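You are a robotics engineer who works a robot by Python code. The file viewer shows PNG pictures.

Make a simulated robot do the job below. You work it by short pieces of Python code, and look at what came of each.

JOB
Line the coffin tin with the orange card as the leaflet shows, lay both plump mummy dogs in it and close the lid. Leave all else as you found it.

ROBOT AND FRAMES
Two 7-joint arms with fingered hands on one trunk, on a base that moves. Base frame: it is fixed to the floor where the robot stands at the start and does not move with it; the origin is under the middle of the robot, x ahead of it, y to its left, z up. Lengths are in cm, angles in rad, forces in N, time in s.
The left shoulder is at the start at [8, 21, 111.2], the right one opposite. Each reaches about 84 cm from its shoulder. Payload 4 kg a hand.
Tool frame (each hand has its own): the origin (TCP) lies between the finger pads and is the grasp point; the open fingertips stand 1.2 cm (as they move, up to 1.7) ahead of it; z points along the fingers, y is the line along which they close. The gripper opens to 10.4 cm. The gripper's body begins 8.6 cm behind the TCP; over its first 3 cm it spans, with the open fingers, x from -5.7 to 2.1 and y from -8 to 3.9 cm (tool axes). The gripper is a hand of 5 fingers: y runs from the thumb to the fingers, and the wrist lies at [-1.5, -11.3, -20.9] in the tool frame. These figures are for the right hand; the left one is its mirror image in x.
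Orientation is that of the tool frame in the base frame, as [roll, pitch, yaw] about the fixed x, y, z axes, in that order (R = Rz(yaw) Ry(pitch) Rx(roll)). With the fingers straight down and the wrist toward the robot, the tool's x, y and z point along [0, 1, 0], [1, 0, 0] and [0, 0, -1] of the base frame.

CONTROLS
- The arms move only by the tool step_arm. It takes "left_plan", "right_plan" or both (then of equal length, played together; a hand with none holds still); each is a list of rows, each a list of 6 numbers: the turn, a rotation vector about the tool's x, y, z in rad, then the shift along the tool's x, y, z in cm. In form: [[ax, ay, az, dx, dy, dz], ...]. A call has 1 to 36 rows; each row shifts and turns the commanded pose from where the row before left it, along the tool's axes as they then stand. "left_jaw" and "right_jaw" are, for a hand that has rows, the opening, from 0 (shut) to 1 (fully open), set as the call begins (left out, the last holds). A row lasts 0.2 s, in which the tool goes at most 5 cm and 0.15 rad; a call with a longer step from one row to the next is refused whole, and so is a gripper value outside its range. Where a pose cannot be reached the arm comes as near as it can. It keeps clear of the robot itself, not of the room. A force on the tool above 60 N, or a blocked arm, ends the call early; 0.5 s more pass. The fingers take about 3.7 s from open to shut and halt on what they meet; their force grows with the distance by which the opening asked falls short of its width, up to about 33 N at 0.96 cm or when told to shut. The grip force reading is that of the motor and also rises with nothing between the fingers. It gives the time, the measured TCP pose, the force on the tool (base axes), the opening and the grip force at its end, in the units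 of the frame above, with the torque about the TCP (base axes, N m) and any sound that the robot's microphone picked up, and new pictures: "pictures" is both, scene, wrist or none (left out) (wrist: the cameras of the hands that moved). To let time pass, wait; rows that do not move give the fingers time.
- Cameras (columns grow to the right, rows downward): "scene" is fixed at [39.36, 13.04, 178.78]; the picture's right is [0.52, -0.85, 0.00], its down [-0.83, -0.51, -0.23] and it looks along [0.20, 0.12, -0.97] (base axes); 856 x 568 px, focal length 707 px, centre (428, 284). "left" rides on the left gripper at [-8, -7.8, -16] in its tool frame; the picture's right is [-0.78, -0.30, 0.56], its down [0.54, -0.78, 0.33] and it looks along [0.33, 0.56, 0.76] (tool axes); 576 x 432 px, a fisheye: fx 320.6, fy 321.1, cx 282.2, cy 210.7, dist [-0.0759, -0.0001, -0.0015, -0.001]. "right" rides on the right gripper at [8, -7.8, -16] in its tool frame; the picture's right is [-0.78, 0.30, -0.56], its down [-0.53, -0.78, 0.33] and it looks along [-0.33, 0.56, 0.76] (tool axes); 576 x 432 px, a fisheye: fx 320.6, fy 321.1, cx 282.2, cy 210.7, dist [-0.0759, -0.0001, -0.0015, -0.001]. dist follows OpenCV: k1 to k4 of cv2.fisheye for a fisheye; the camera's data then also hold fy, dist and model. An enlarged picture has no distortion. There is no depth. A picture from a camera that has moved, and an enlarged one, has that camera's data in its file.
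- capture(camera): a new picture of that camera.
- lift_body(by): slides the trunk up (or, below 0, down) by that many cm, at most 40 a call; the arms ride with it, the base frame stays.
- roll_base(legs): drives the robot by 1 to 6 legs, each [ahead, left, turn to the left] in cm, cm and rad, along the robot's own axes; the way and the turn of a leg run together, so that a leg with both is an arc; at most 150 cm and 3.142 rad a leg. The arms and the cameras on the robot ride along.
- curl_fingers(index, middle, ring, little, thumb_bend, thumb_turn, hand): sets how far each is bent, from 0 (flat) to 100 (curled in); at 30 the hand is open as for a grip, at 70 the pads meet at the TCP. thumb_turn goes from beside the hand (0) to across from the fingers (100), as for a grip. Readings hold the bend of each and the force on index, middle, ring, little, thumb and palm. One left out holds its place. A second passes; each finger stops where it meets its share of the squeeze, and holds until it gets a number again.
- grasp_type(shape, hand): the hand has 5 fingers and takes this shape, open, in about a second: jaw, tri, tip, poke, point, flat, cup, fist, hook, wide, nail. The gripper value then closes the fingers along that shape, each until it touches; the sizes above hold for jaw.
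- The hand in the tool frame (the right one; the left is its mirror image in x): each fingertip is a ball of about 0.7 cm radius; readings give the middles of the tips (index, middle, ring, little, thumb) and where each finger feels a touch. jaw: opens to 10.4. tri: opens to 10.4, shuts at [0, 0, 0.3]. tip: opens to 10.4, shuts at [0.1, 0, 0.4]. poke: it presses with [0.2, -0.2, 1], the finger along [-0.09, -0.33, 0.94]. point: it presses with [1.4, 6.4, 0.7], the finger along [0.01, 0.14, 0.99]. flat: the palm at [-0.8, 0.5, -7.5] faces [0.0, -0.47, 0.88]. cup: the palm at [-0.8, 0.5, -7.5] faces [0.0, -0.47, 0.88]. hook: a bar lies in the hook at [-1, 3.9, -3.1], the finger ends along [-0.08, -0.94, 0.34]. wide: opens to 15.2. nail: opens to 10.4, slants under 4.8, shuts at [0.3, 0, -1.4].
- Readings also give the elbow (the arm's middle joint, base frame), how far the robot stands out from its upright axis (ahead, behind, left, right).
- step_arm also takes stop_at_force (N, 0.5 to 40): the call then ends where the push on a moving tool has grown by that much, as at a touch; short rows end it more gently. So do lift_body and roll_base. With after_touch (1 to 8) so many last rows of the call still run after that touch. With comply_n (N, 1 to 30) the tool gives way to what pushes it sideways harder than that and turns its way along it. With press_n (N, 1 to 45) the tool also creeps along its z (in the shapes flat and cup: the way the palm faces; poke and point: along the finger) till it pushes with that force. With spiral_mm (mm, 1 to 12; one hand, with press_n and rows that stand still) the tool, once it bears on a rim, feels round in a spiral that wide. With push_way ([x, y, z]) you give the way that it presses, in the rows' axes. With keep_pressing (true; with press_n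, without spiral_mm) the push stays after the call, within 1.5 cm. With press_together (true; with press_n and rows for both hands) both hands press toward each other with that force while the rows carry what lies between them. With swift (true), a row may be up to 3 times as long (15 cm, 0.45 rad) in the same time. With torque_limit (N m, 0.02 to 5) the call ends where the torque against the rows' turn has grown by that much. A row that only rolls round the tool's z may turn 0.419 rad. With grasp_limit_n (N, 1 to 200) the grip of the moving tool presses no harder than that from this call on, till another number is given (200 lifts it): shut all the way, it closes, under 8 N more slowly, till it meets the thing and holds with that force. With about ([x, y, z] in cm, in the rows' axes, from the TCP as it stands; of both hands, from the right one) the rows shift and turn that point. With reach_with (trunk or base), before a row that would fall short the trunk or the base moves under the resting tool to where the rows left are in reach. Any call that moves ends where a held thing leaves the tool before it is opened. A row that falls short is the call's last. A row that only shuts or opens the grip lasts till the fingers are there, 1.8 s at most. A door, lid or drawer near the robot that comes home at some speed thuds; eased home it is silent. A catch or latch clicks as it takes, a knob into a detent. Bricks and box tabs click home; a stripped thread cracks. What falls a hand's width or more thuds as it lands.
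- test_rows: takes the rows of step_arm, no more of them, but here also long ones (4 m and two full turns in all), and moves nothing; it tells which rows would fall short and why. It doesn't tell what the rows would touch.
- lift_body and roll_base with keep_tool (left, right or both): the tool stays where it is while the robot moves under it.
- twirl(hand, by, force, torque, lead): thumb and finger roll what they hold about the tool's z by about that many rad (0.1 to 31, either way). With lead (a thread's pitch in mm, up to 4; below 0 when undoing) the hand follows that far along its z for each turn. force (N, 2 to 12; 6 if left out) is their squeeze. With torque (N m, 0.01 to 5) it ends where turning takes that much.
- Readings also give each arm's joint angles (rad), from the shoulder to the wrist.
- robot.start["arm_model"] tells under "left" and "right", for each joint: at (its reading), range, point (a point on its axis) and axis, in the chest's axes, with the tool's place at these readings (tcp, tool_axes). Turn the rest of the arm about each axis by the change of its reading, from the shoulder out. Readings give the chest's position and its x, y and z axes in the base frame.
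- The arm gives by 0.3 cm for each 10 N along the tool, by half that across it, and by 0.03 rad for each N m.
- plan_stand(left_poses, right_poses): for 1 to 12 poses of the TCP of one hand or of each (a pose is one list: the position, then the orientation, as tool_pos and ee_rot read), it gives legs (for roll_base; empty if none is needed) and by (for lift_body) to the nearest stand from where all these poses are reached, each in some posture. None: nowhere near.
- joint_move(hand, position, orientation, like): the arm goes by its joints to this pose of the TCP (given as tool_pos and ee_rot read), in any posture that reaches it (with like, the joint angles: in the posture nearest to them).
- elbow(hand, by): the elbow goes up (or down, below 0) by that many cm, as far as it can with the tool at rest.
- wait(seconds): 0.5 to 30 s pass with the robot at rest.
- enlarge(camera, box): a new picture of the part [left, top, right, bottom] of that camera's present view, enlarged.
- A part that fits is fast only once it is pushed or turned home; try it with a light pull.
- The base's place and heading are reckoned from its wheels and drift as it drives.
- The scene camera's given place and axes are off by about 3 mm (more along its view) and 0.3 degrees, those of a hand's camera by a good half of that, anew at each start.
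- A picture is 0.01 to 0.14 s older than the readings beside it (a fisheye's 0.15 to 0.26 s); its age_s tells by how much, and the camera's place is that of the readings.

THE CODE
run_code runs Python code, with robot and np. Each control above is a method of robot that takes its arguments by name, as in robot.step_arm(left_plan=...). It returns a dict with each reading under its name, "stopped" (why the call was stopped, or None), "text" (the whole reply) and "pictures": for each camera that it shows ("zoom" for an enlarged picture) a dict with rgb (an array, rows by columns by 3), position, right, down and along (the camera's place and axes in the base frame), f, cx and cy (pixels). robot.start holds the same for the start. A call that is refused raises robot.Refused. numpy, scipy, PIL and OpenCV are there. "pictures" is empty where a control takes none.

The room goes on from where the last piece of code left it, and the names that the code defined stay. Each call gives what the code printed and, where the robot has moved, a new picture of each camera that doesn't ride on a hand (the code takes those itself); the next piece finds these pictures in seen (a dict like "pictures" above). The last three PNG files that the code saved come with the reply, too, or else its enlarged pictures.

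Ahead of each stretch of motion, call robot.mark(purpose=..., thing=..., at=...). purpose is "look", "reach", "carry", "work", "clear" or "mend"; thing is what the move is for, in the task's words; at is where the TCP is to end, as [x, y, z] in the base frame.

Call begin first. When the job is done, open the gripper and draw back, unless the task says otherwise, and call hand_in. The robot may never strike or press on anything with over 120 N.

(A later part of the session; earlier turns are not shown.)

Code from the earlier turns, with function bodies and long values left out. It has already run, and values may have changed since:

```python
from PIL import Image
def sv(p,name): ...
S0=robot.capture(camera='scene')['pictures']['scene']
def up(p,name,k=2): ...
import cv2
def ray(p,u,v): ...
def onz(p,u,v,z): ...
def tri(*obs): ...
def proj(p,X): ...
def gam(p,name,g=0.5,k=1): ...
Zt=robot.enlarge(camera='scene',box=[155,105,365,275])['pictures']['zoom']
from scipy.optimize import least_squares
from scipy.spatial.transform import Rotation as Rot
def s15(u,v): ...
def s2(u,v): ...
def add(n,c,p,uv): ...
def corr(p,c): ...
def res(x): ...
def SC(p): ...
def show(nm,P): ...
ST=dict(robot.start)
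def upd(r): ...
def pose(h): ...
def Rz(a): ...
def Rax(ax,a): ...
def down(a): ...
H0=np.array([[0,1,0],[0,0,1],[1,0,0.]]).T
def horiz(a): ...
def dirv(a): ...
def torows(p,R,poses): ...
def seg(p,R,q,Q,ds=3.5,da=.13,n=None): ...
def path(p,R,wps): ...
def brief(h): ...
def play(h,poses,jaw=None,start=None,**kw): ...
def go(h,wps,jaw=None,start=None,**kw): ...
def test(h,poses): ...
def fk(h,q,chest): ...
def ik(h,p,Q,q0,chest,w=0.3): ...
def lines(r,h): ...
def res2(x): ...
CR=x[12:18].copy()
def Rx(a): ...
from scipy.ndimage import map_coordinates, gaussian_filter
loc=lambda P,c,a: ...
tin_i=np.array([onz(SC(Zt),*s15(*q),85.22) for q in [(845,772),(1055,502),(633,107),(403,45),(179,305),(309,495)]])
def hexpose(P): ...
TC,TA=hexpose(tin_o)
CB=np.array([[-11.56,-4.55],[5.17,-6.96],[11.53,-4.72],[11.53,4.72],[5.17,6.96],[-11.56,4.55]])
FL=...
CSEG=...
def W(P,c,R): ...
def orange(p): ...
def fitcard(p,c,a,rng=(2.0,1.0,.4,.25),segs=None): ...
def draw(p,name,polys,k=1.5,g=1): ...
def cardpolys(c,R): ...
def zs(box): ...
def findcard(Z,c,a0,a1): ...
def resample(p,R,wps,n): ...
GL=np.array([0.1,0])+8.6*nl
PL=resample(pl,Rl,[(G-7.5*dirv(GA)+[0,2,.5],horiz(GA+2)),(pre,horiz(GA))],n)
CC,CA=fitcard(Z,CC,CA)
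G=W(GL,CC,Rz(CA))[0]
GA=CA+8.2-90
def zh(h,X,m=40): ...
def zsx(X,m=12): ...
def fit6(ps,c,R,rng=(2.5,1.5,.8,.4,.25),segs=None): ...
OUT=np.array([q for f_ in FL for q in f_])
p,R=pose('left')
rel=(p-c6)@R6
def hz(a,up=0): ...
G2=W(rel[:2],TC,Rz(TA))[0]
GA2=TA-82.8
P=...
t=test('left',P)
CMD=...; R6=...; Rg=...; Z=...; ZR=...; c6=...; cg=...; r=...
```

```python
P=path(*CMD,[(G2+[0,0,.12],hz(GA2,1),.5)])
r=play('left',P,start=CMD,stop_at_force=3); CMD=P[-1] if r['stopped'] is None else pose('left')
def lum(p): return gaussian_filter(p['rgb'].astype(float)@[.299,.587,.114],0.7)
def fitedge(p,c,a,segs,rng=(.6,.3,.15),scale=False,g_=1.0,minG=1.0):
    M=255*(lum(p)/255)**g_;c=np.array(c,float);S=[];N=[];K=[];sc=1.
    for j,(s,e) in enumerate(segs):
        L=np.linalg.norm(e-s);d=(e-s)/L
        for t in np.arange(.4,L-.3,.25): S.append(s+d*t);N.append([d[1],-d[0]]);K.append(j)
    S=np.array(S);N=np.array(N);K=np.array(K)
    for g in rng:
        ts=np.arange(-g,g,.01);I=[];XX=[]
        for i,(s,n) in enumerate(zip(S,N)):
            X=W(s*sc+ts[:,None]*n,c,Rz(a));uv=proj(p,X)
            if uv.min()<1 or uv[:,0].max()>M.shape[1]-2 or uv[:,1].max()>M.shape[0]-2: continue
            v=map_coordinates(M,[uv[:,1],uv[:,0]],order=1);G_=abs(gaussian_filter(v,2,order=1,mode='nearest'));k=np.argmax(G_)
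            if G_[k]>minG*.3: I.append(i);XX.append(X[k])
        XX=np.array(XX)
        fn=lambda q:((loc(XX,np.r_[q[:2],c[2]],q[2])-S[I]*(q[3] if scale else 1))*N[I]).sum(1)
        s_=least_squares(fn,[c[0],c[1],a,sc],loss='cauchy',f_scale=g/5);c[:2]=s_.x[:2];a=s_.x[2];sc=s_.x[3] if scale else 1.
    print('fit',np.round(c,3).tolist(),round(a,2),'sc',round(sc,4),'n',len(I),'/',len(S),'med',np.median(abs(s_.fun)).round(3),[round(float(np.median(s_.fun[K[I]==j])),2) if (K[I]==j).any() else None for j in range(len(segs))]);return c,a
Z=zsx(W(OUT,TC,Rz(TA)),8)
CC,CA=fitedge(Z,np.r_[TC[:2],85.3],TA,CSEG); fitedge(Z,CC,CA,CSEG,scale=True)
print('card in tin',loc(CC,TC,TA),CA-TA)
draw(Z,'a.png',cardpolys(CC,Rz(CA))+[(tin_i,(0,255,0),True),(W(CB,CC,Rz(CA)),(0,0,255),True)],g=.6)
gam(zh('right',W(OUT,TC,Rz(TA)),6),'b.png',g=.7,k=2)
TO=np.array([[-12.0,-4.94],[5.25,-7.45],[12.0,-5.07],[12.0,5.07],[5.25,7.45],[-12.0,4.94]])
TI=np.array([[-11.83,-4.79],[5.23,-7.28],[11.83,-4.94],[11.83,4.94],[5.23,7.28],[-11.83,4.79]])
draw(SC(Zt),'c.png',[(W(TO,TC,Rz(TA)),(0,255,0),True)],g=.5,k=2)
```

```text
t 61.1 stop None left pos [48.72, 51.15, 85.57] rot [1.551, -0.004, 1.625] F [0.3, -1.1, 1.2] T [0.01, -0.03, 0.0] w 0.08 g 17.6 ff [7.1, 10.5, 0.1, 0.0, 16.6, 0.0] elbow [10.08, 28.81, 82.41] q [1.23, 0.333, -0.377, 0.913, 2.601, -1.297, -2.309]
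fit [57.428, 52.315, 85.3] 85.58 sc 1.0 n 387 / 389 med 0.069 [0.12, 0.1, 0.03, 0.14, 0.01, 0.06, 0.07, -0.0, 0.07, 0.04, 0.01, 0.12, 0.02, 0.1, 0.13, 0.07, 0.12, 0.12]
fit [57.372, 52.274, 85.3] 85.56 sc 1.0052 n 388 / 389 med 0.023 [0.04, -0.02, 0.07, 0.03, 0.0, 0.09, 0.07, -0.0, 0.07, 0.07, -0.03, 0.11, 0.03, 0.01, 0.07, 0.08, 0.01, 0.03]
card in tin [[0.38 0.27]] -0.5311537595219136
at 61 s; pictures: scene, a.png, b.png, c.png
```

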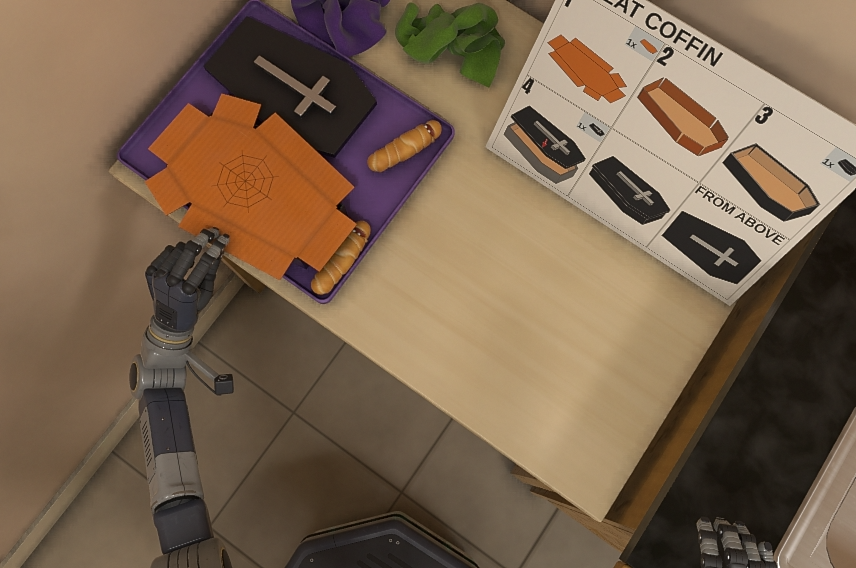

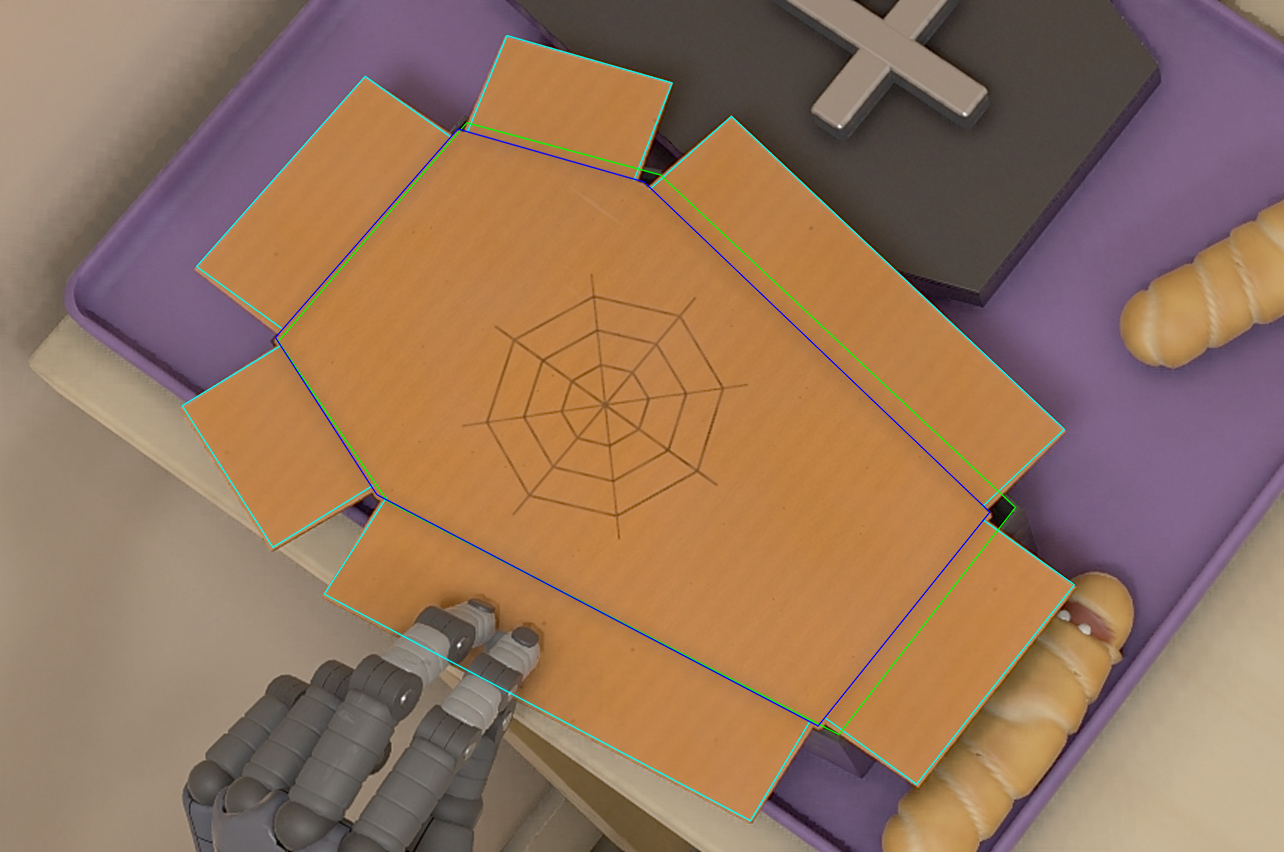

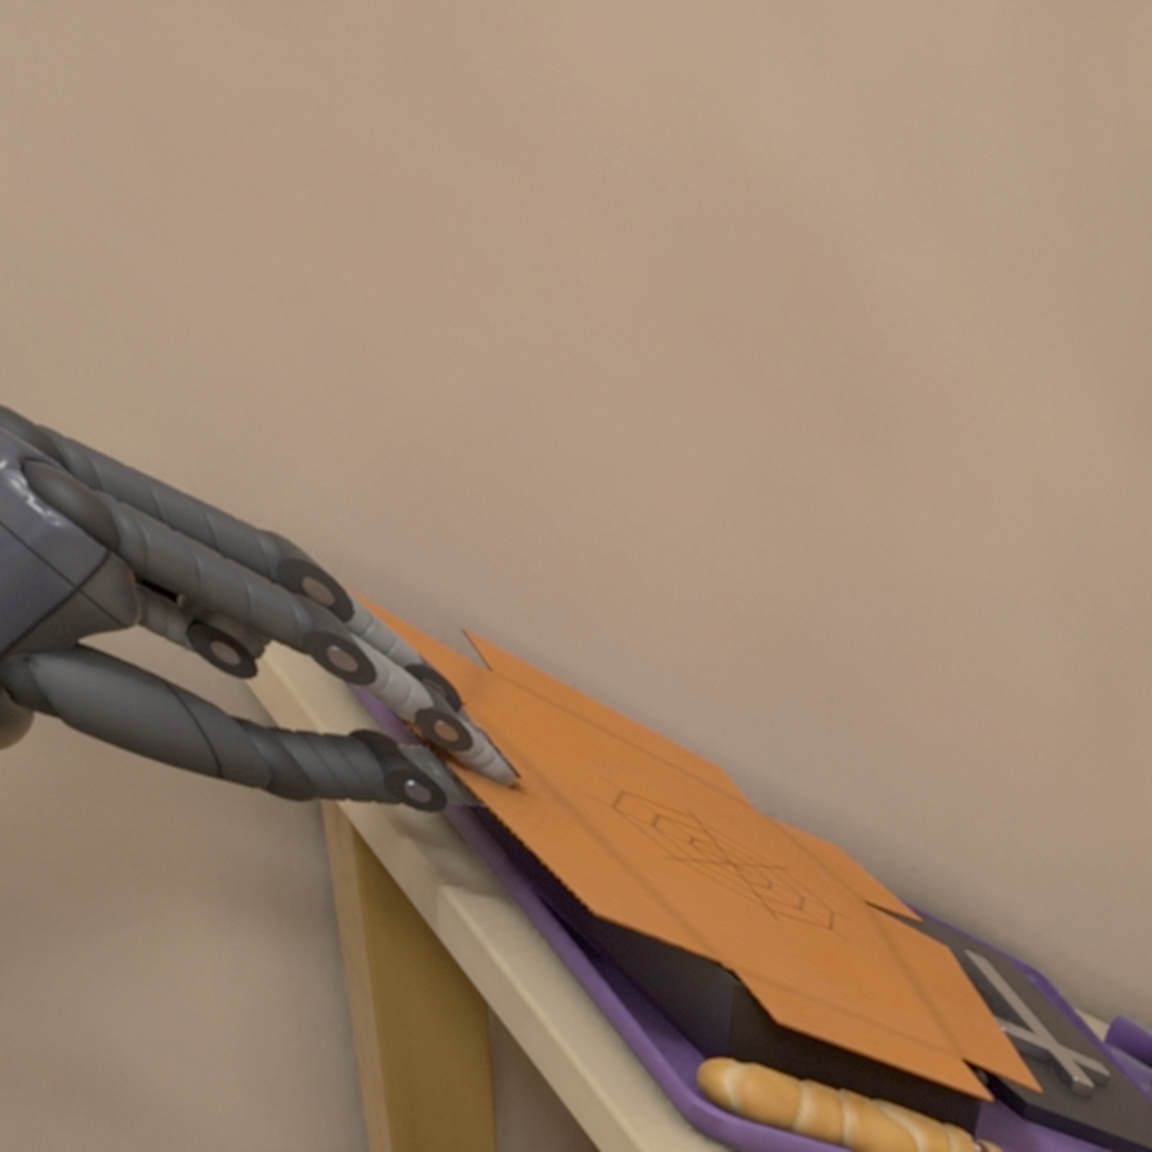

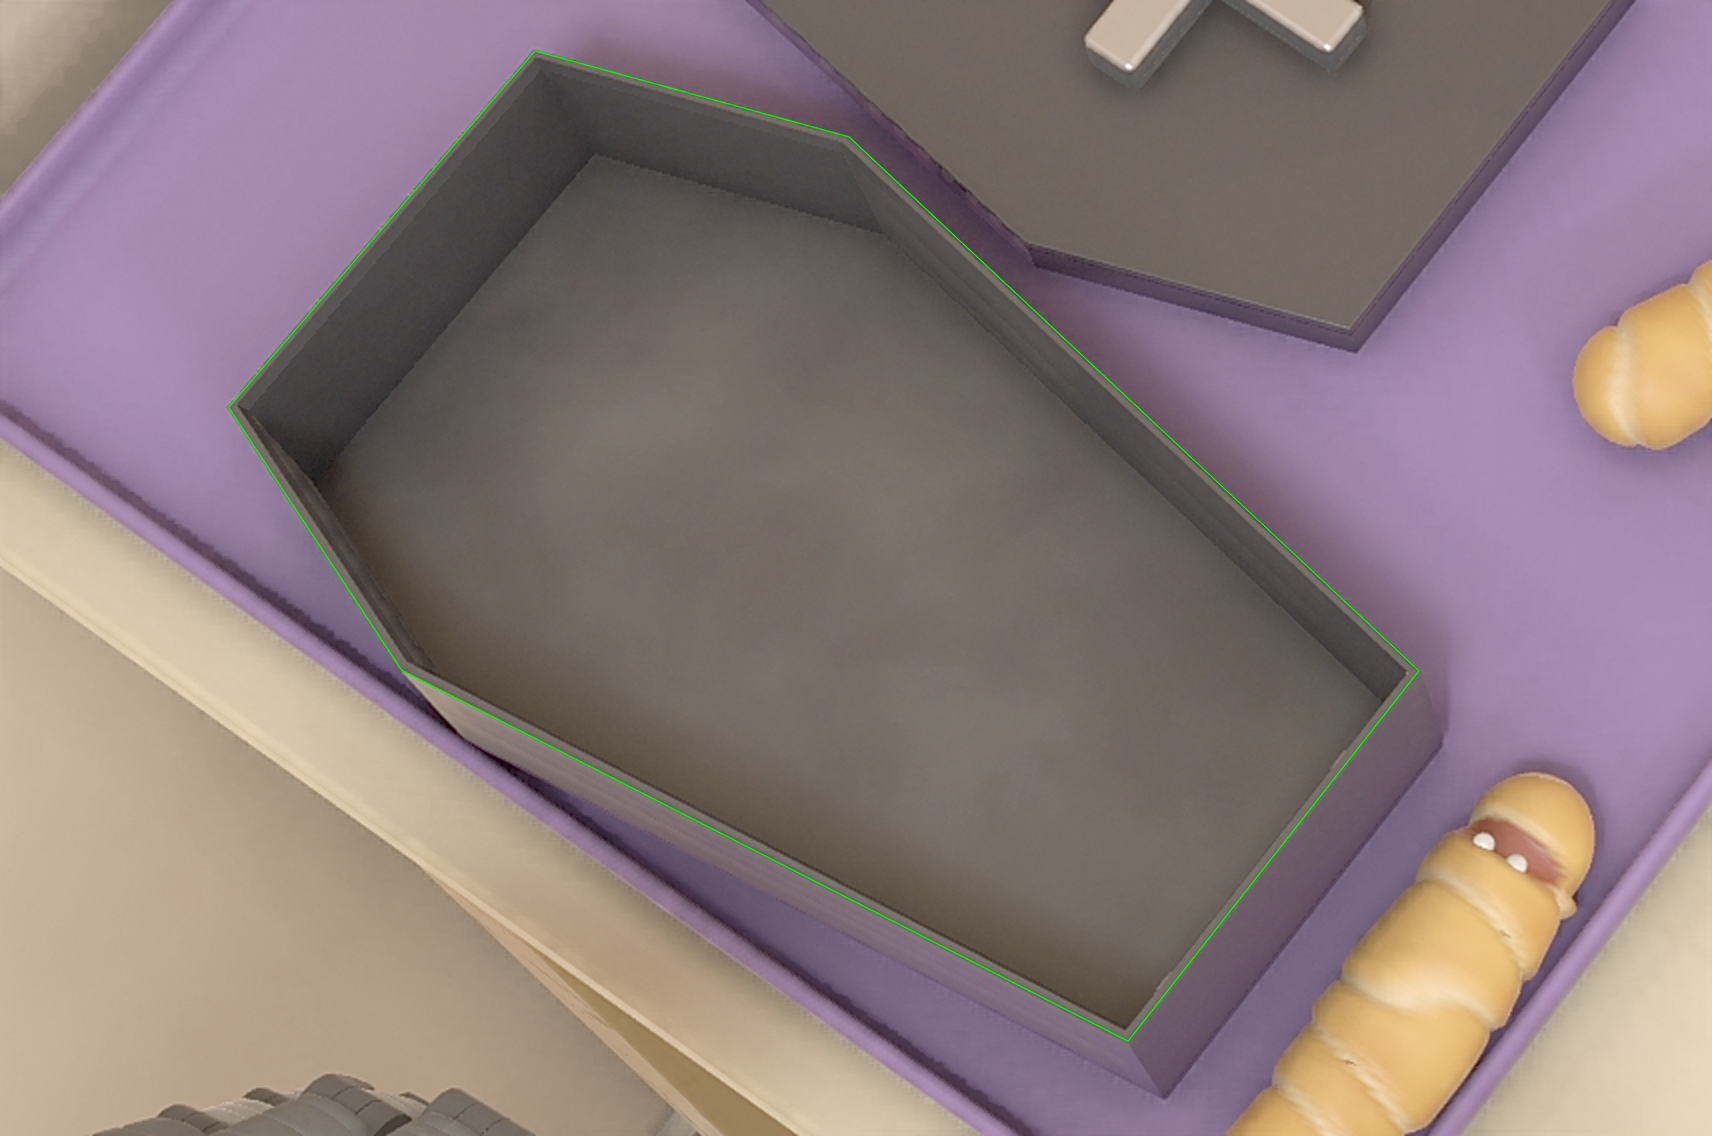

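```python
print('web',loc(onz(Z,*s15(604,404),85.35),TC,TA))
def shiftpose(cmd,c,ct,da,dz=0):
    p,R=cmd; d=p-c; q=np.array(ct)+Rz(da)@d; q[2]=p[2]+dz; return q,Rz(da)@R
N1=shiftpose(CMD,np.array([57.39,52.26,85.3]),TC+[.03,0,0],0.54,-.08)
r=play('left',seg(*CMD,*N1,n=3)+[N1],start=CMD,grasp_limit_n=6); CMD=N1
Z=zsx(W(OUT,TC,Rz(TA)),8)
CC,CA=fitedge(Z,np.r_[TC[:2],85.3],TA,CSEG,scale=True)
print('card in tin',loc(CC,TC,TA),CA-TA, ST['left_fingertips'])
draw(Z,'a.png',[(W(TI,TC,Rz(TA)),(0,255,0),True),(W(CB,CC,Rz(CA)),(0,0,255),True)],g=.6)
```

```text
web [[1.48 0.32]]
t 62.3 stop None left pos [49.14, 50.84, 85.69] rot [1.552, -0.003, 1.635] F [-0.6, -0.5, 1.0] T [-0.02, 0.0, 0.02] w 0.0 g 6.6 ff [1.9, 3.7, 0.0, 0.0, 4.8, 0.0] elbow [10.01, 28.39, 81.98] q [1.215, 0.321, -0.374, 0.923, 2.609, -1.279, -2.327]
fit [57.874, 51.745, 85.3] 84.6 sc 1.0085 n 388 / 389 med 0.038 [0.03, -0.05, 0.05, -0.03, 0.0, 0.13, -0.0, 0.04, 0.12, 0.08, -0.02, 0.1, -0.02, -0.02, 0.12, -0.03, 0.03, 0.06]
card in tin [[-0.16 -0.21]] -1.5104599327266328 [[-0.79, 0.33, 0.34], [0.86, 0.4, 0.41], [2.52, -0.4, -6.64], [3.68, -0.64, -7.0], [0.04, -0.9, 0.25]]
at 62 s; pictures: scene, a.png
```

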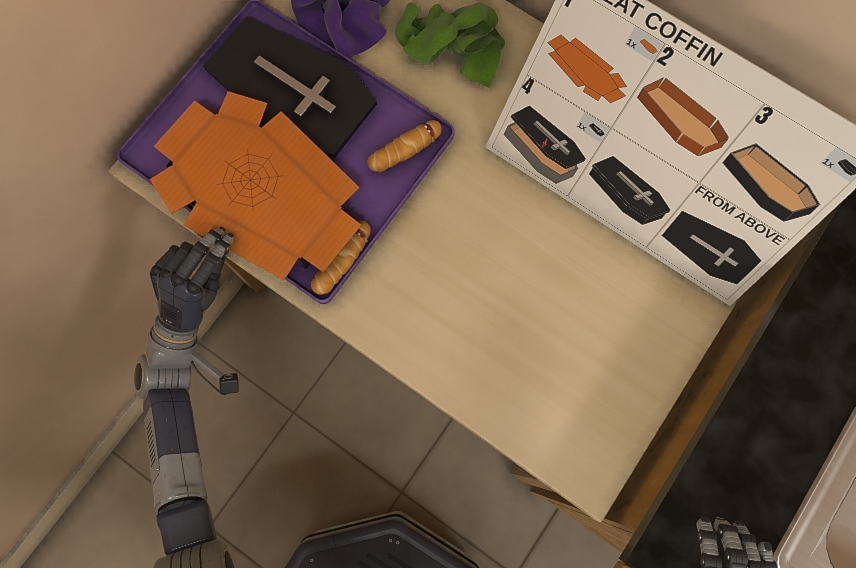

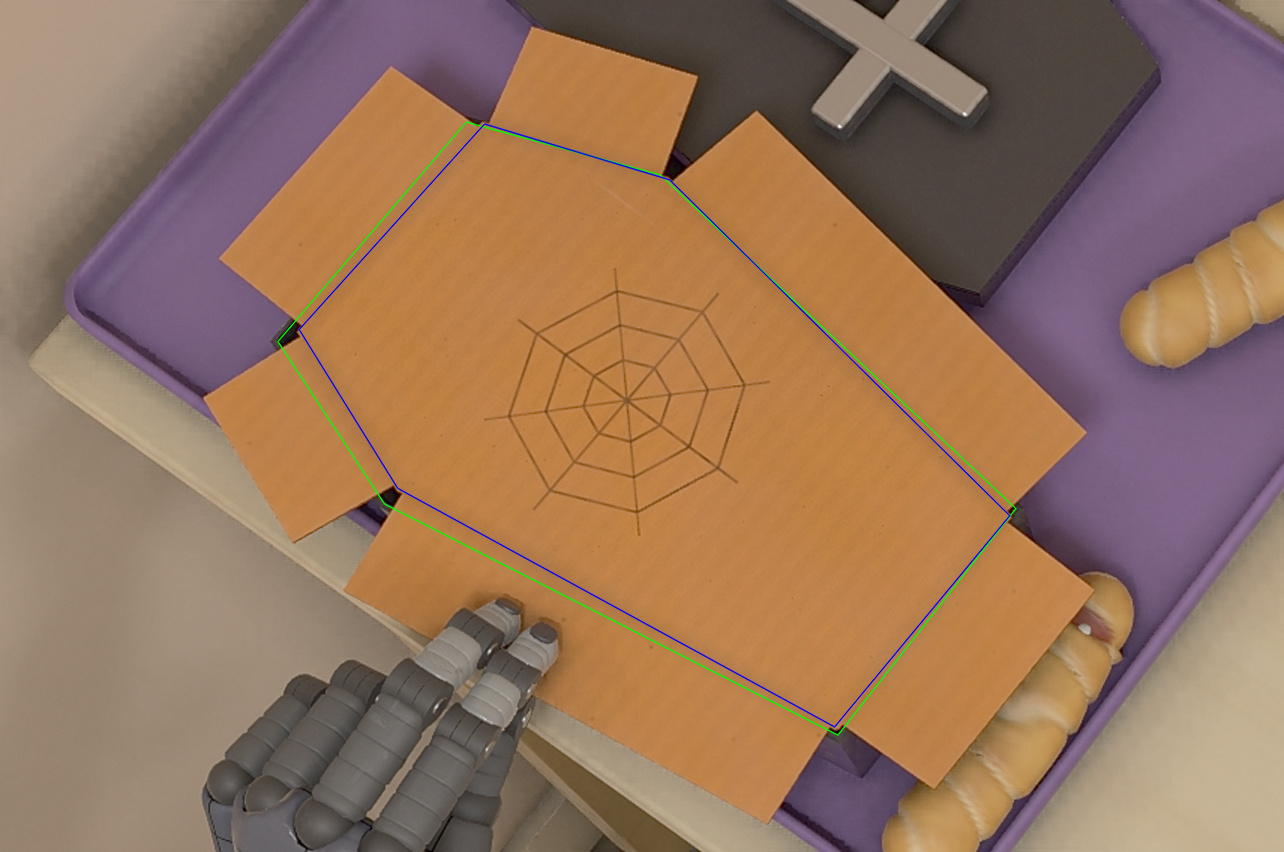

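```python
ZR=zh('right',W(OUT,TC,Rz(TA)),2); draw(corr(ZR,CR*0),'b.png',[(W(TO,TC,Rz(TA)),(0,255,0),True)],g=.6,k=2)
ZL2=zh('left',W(TO,TC,Rz(TA)),15); draw(ZL2,'c.png',[(W(TO,TC,Rz(TA)),(0,255,0),True)],g=.5,k=2)
```

```text
at 62 s; pictures: b.png, c.png
```

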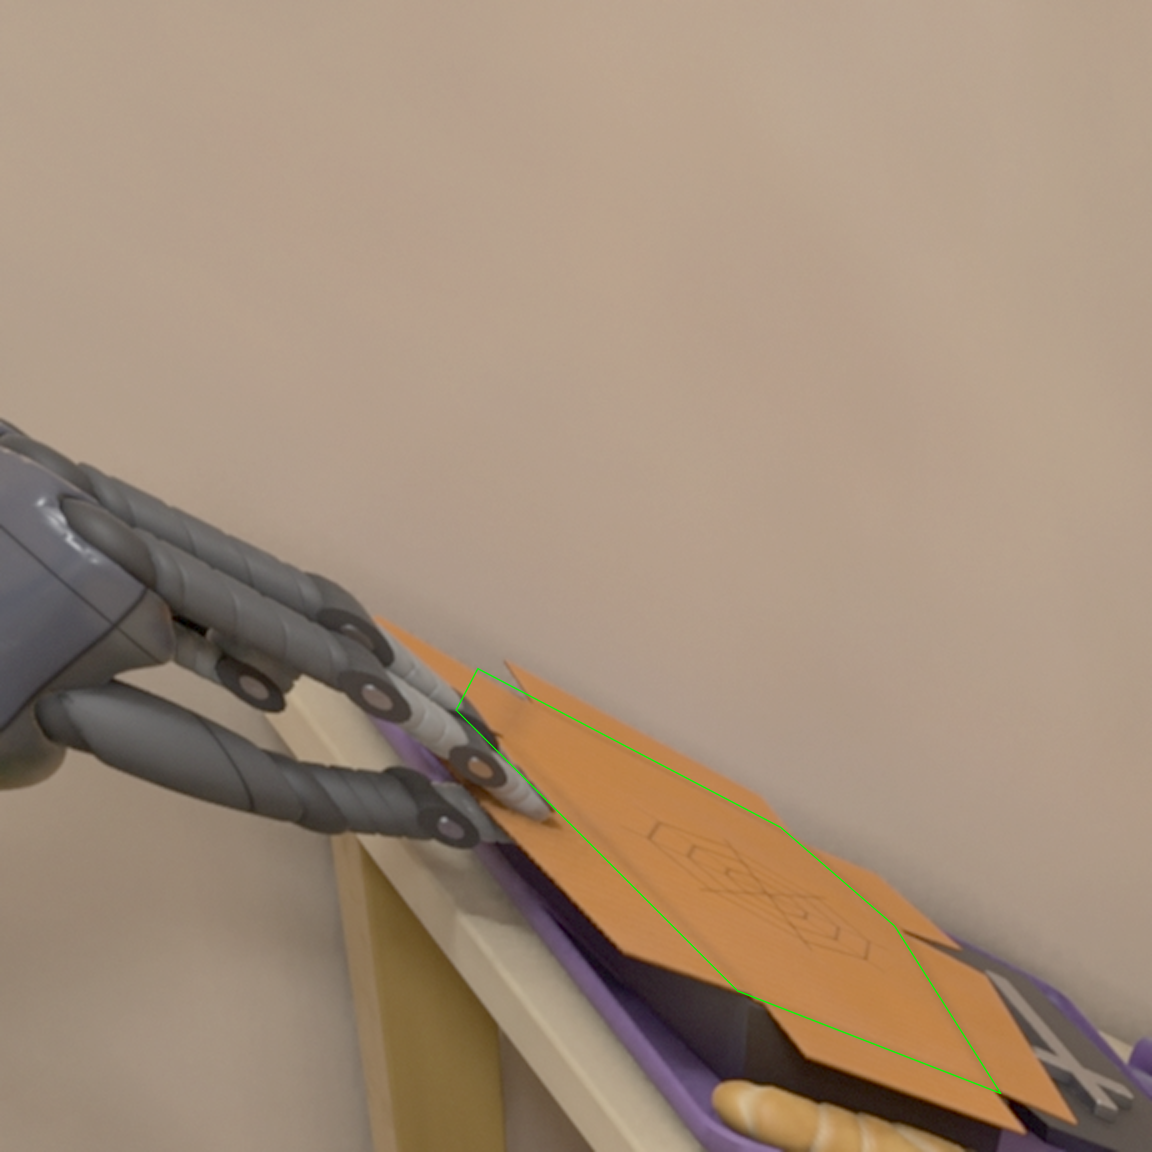

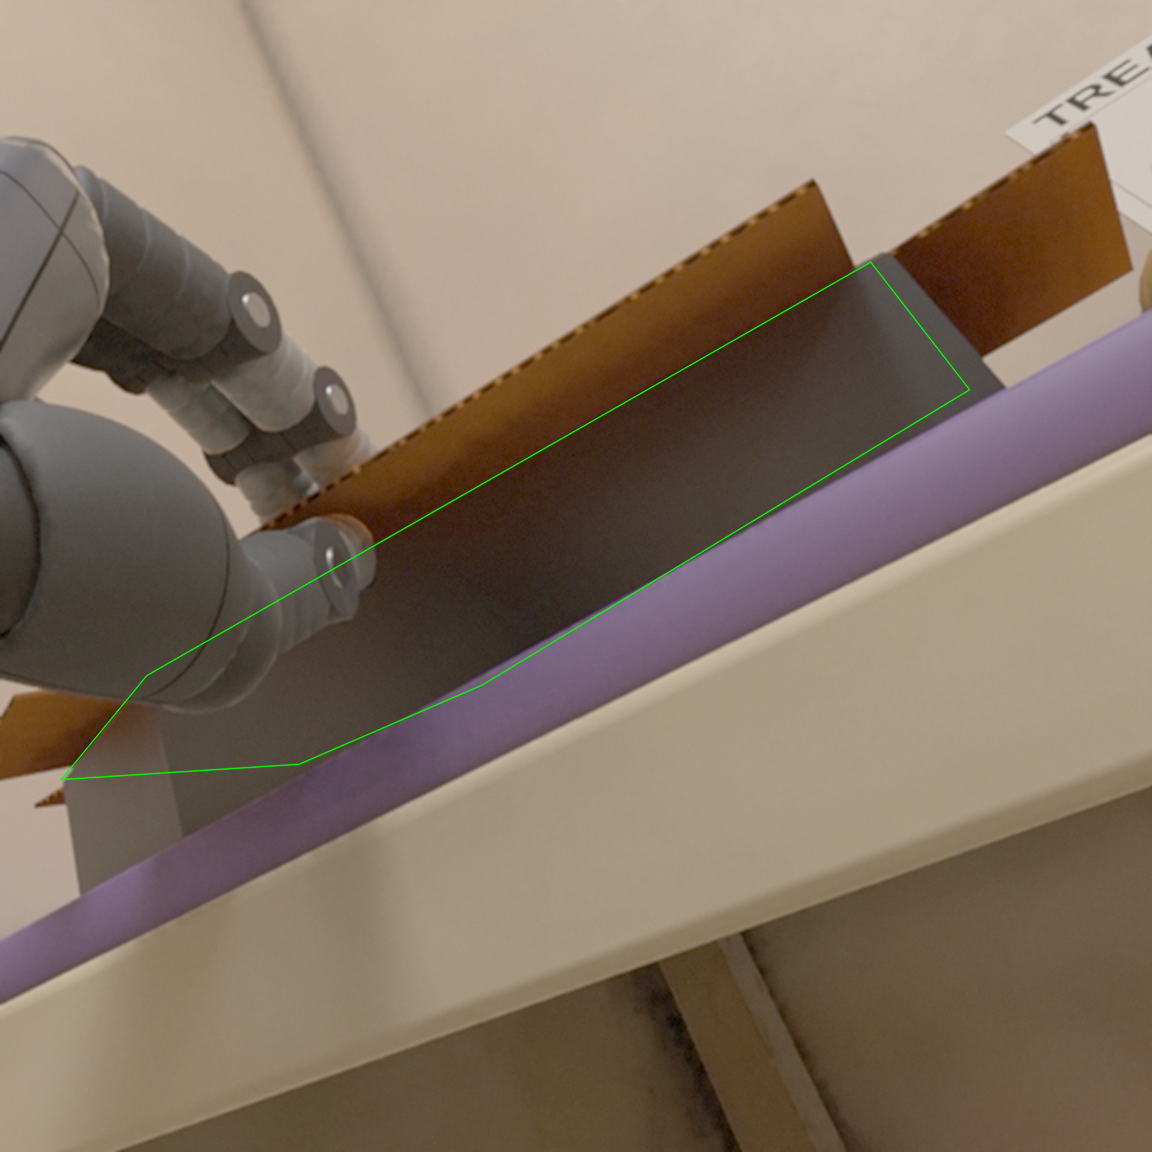

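```python
N1=shiftpose(CMD,CC,TC+[.03,0,0],1.5,.2)
r=play('left',seg(*CMD,*N1,n=3)+[N1],start=CMD); CMD=N1
Z=zsx(W(OUT,TC,Rz(TA)),8)
CC,CA=fitedge(Z,np.r_[TC[:2],85.35],TA,CSEG,scale=True)
print('card in tin',loc(CC,TC,TA),CA-TA, ST['left_fingertips'])
draw(Z,'a.png',[(W(TI,TC,Rz(TA)),(0,255,0),True),(W(CB,CC,Rz(CA)),(0,0,255),True)],g=.6)
def ortho(p,c,a,half,ppc,g=.5):
    n=int(2*half*ppc); t=(np.arange(n)+.5)/ppc-half; U,V=np.meshgrid(t,-t)
    uv=proj(p,W(np.c_[U.ravel(),V.ravel()],c,Rz(a))).reshape(n,n,2).astype(np.float32)
    return (255*(cv2.remap(p['rgb'].astype(np.uint8),uv[...,0],uv[...,1],cv2.INTER_CUBIC)/255.)**g).astype(np.uint8)
def corners(name,z=85.25,model=None):
    ims=[]
    for i in [5,4,3,0,1,2]:
        c=W(TI[i],np.r_[TC[:2],z],Rz(TA))[0];u,v=proj(SC(S0),c)[0]
        p=zs([int(u-60),int(v-40),int(u+60),int(v+40)]);im=ortho(p,c,TA,2,100)
        for M_ in (model or [TO]):
            q=(M_-TI[i])*[100,-100]+200;cv2.polylines(im,[np.round(q).astype(np.int32)],True,(0,255,0),1)
        ims.append(im)
    Image.fromarray(np.vstack([np.hstack(ims[:3]),np.hstack(ims[3:])])).save(name)
corners('b.png')
```

```text
t 63.5 stop None left pos [48.81, 50.78, 85.71] rot [1.558, -0.002, 1.665] F [-0.1, -0.3, -0.2] T [0.03, -0.02, 0.0] w 0.0 g 6.1 ff [1.6, 3.1, 0.0, 0.1, 4.6, 0.0] elbow [9.76, 27.41, 81.82] q [1.216, 0.293, -0.367, 0.967, 2.606, -1.248, -2.337]
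fit [57.626, 51.75, 85.35] 85.55 sc 1.0051 n 387 / 389 med 0.034 [0.02, -0.05, 0.07, 0.02, 0.01, 0.05, 0.09, -0.01, 0.01, 0.08, -0.06, 0.08, 0.05, 0.0, 0.07, 0.08, 0.01, 0.01]
card in tin [[-0.18  0.04]] -0.558427755326548 [[-0.79, 0.33, 0.34], [0.87, 0.39, 0.39], [2.52, -0.4, -6.64], [3.68, -0.64, -7.0], [0.04, -0.9, 0.25]]
at 64 s; pictures: scene, a.png, b.png
```

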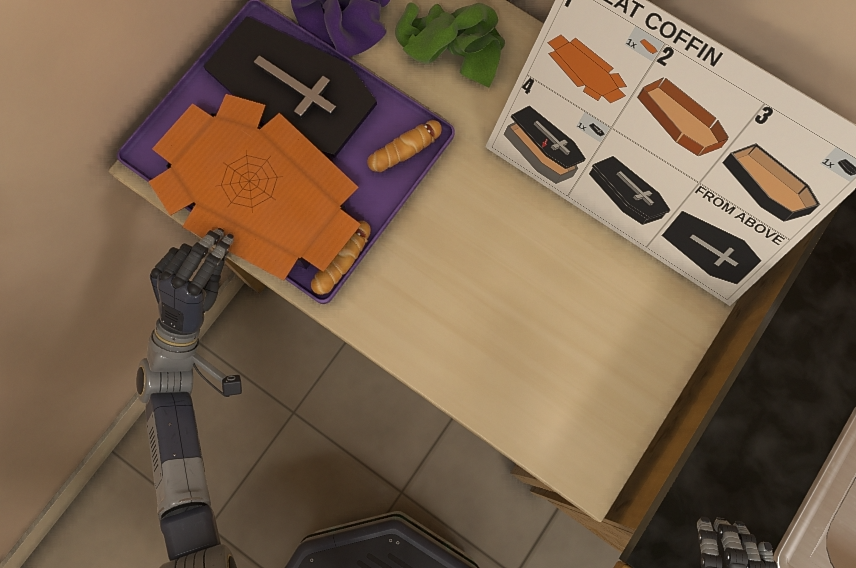

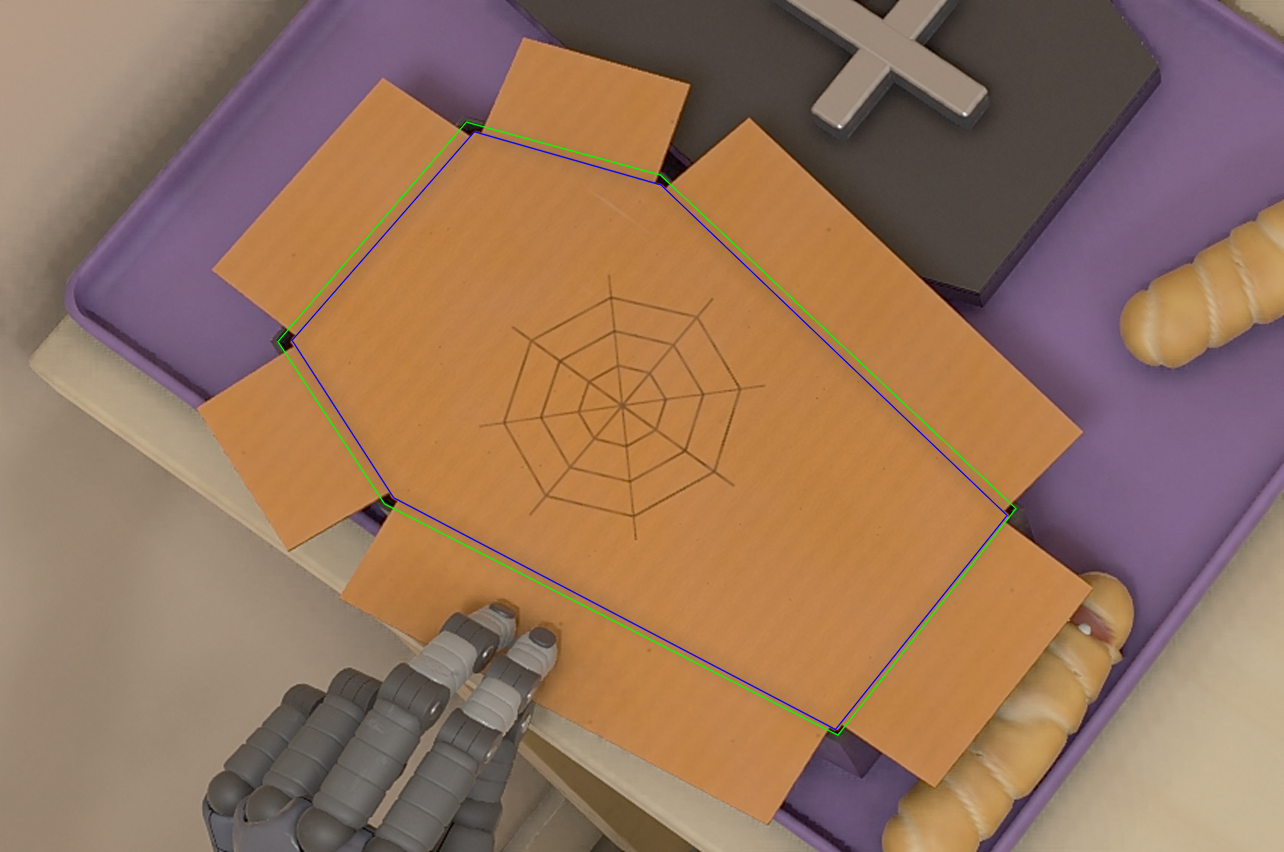

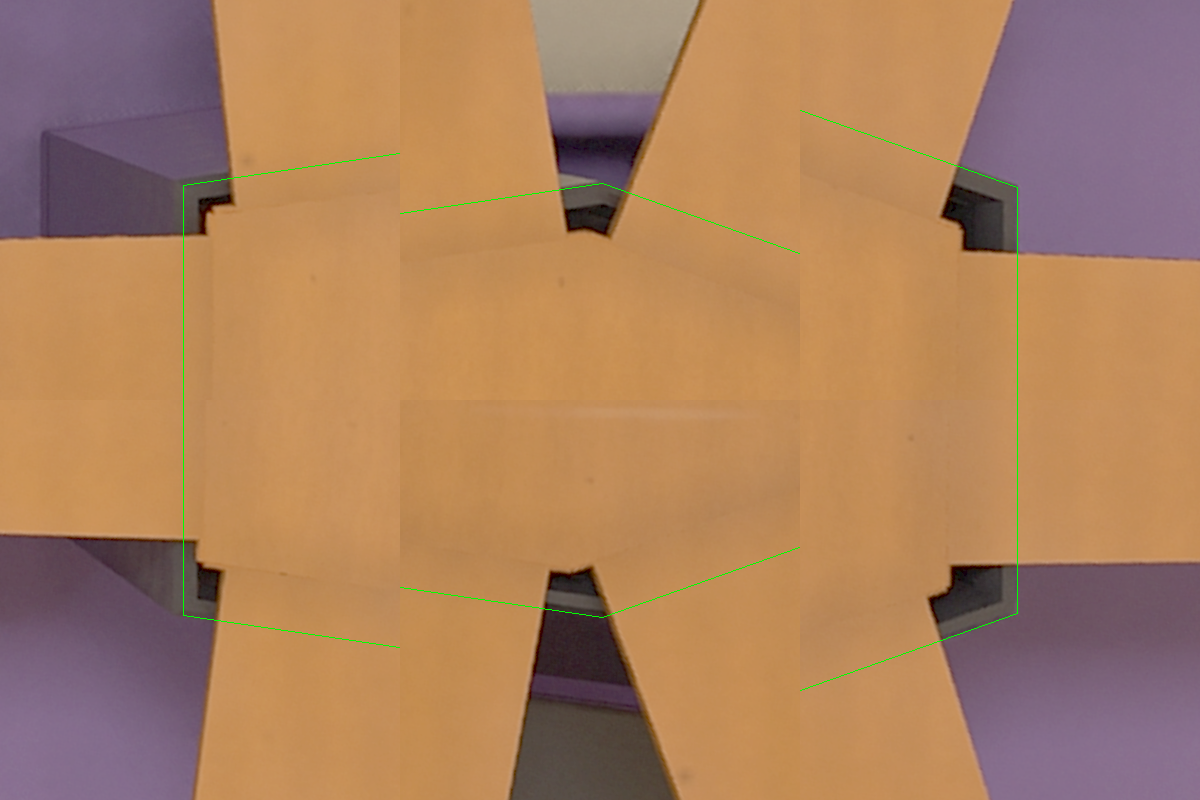

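```python
N1=shiftpose(CMD,CC,CC+[.05,.22,0],.62,.05)
r=play('left',seg(*CMD,*N1,n=2)+[N1],start=CMD); CMD=N1
def chk():
    global CC,CA
    Z=zsx(W(OUT,TC,Rz(TA)),8)
    CC,CA=fitedge(Z,np.r_[TC[:2],85.35],TA,CSEG,scale=True)
    print('card in tin',loc(CC,TC,TA),CA-TA); return Z
Z=chk(); corners('b.png')
```

```text
t 64.2 stop None left pos [48.96, 50.92, 85.72] rot [1.551, -0.005, 1.671] F [-0.7, 0.2, -0.1] T [0.03, 0.01, -0.01] w 0.0 g 6.2 ff [1.7, 3.2, 0.0, 0.0, 4.9, 0.0] elbow [9.49, 27.46, 81.97] q [1.208, 0.295, -0.363, 0.958, 2.618, -1.251, -2.354]
fit [57.722, 51.988, 85.35] 86.64 sc 1.0051 n 386 / 389 med 0.037 [0.05, -0.07, 0.05, 0.01, 0.01, 0.05, 0.1, -0.02, -0.0, 0.08, -0.11, 0.08, 0.01, 0.0, 0.1, 0.06, 0.04, -0.01]
card in tin [[ 0.07 -0.04]] 0.5248392318605681
at 64 s; pictures: scene, b.png
```

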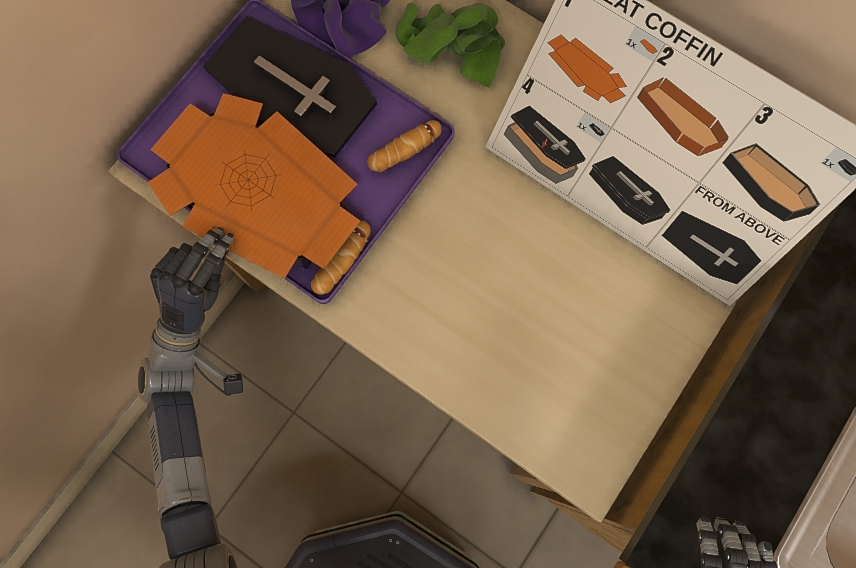

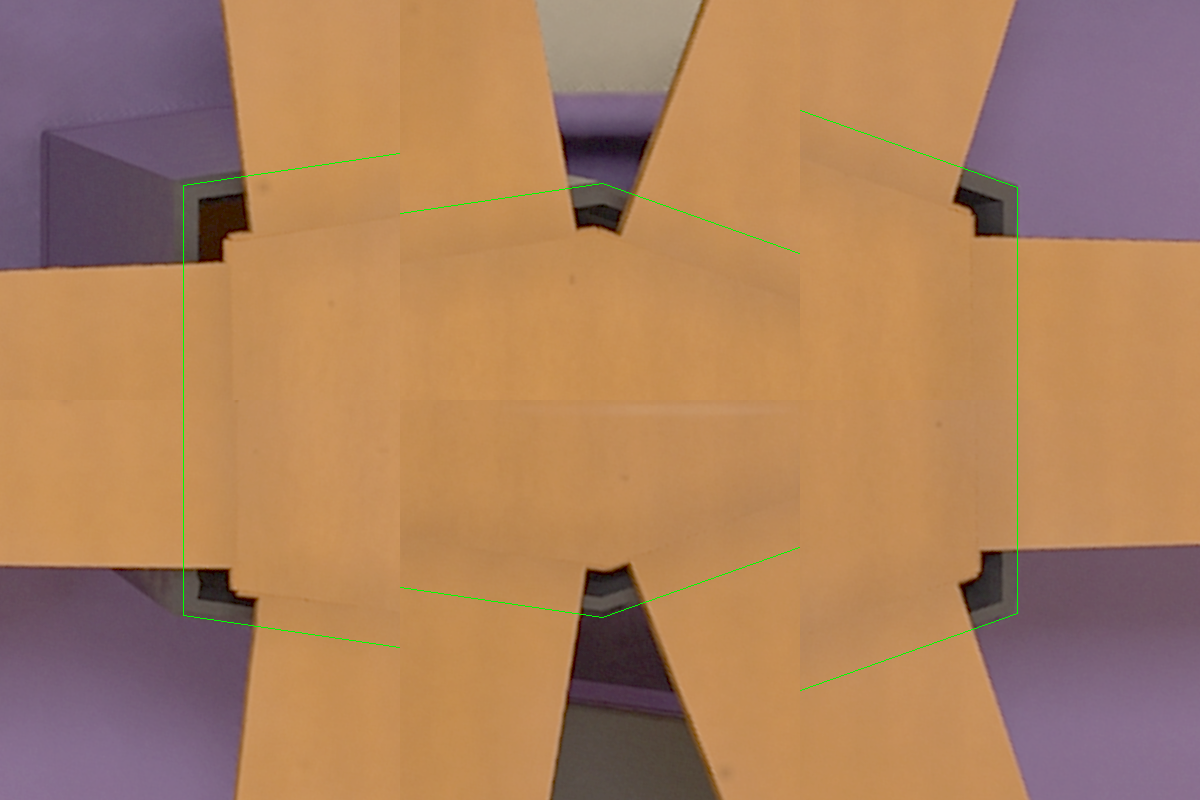

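```python
robot.mark(purpose='clear',thing='orange card',at=[44.5,50.5,85.6])
r=upd(robot.step_arm(left_plan=[[0]*6]*3,left_jaw=.22,grasp_limit_n=200)); brief('left')
Z=chk(); corners('b.png')
```

```text
t 66.0 stop None left pos [48.97, 50.91, 85.72] rot [1.55, -0.005, 1.673] F [0.0, -0.1, 0.2] T [-0.02, -0.02, 0.02] w 2.18 g 0.1 ff [0.1, 0.0, 0.2, 0.0, 0.0, 0.1] elbow [9.82, 27.79, 81.76] q [1.208, 0.295, -0.363, 0.958, 2.618, -1.25, -2.354]
fit [57.754, 51.957, 85.35] 86.59 sc 1.0043 n 389 / 389 med 0.027 [0.03, -0.02, 0.05, 0.03, 0.0, 0.09, 0.05, 0.0, 0.06, 0.08, -0.02, 0.11, 0.04, 0.01, 0.1, 0.04, 0.0, 0.04]
card in tin [[ 0.04 -0.07]] 0.47689424873389896
at 66 s; pictures: scene, b.png
```

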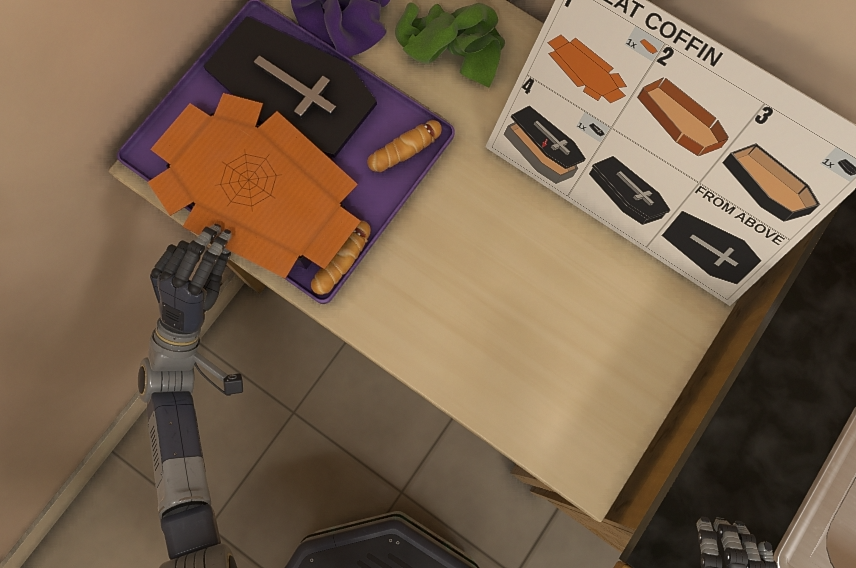

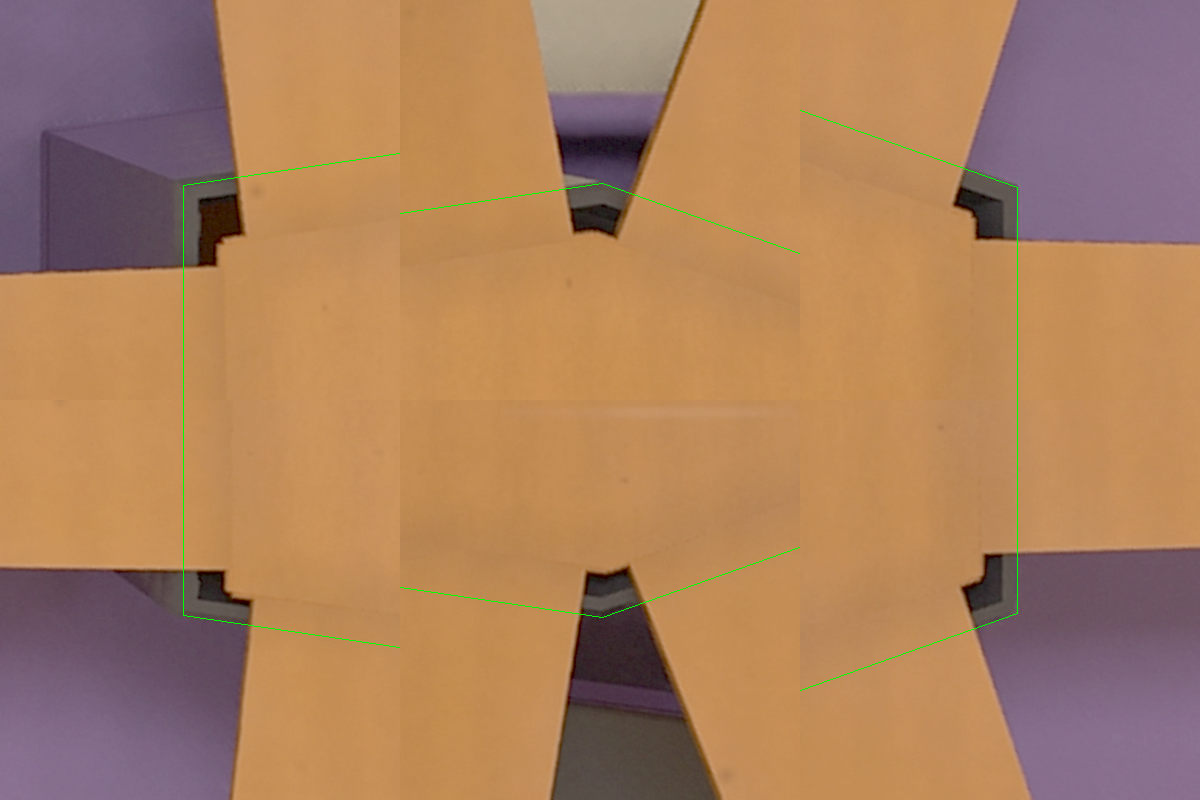

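```python
p,R=CMD
back=p-4.5*R[:,2]; HA=TA-90
PP=W([0.0,-0.2],TC,Rz(TA))[0]
P1=path(p,R,[(back,R,1.5)])
mid=Rot.from_matrix(R)
def sl(A,B,t): return A@Rot.from_rotvec(t*Rot.from_matrix(A.T@B).as_rotvec()).as_matrix()
P2=path(back,R,[(back+[-1.5,0,4],sl(R,down(HA),.15)),(back+[1,0,8],sl(R,down(HA),.4)),(np.r_[PP[:2]+[-2,0],92],sl(R,down(HA),.9)),(np.r_[PP[:2],89],down(HA),1.5),(np.r_[PP[:2],87.1],down(HA),1)])
t=test('left',P1+P2+[(np.r_[PP[:2],81],down(HA))])
if 'every row' in t['text']:
    r=play('left',P1,start=CMD)
    if r['stopped'] is None:
        robot.mark(purpose='reach',thing='orange card',at=[float(PP[0]),float(PP[1]),86.4])
        r=play('left',P2,start=P1[-1],jaw=.58); CMD=P2[-1]; print(ST['left_fingertips'])
        up(robot.capture(camera='left')['pictures']['left'],'a.png'); Z=chk(); corners('b.png')
        gam(zh('right',W(OUT,TC,Rz(TA)),4),'c.png',g=.7,k=2)
```

```text
every row is in reach
left fingertips at the last pose, as now bent (base frame): [[59.6, 50.9, 80.6], [59.8, 52.5, 80.6], [57.4, 54.4, 86.6], [57.3, 55.6, 87.2], [56.0, 52.0, 80.7]]
t 67.3 stop None left pos [44.5, 50.58, 85.65] rot [1.552, -0.004, 1.675] F [-0.5, -0.3, -1.0] T [-0.01, 0.01, -0.01] w 2.18 g 0.0 ff [0.0, 0.0, 0.1, 0.1, 0.0, 0.0] elbow [8.53, 24.86, 81.3] q [1.323, 0.195, -0.325, 1.07, 2.499, -1.309, -2.244]
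t 71.3 stop None left pos [57.8, 51.89, 87.18] rot [3.138, -0.003, 1.496] F [-0.3, -0.4, 0.4] T [0.01, 0.01, -0.01] w 5.82 g 0.1 ff [0.0, 0.0, 0.1, 0.0, 0.0, 0.1] elbow [20.38, 44.1, 96.51] q [1.038, 1.115, -0.719, 1.011, 0.965, -1.33, -0.461]
[[-0.81, 3.72, 0.33], [0.78, 3.67, 0.4], [2.47, -0.68, -5.43], [3.67, -0.81, -6.28], [-0.01, -3.82, 0.33]]
fit [57.735, 51.934, 85.35] 86.58 sc 1.0055 n 353 / 389 med 0.023 [0.01, -0.07, 0.07, -0.01, 0.0, 0.1, 0.04, 0.01, 0.07, 0.08, -0.02, 0.07, 0.03, -0.01, 0.06, 0.07, 0.01, 0.01]
card in tin [[ 0.02 -0.06]] 0.47305309087852265
at 71 s; pictures: scene, a.png, b.png, c.png
```

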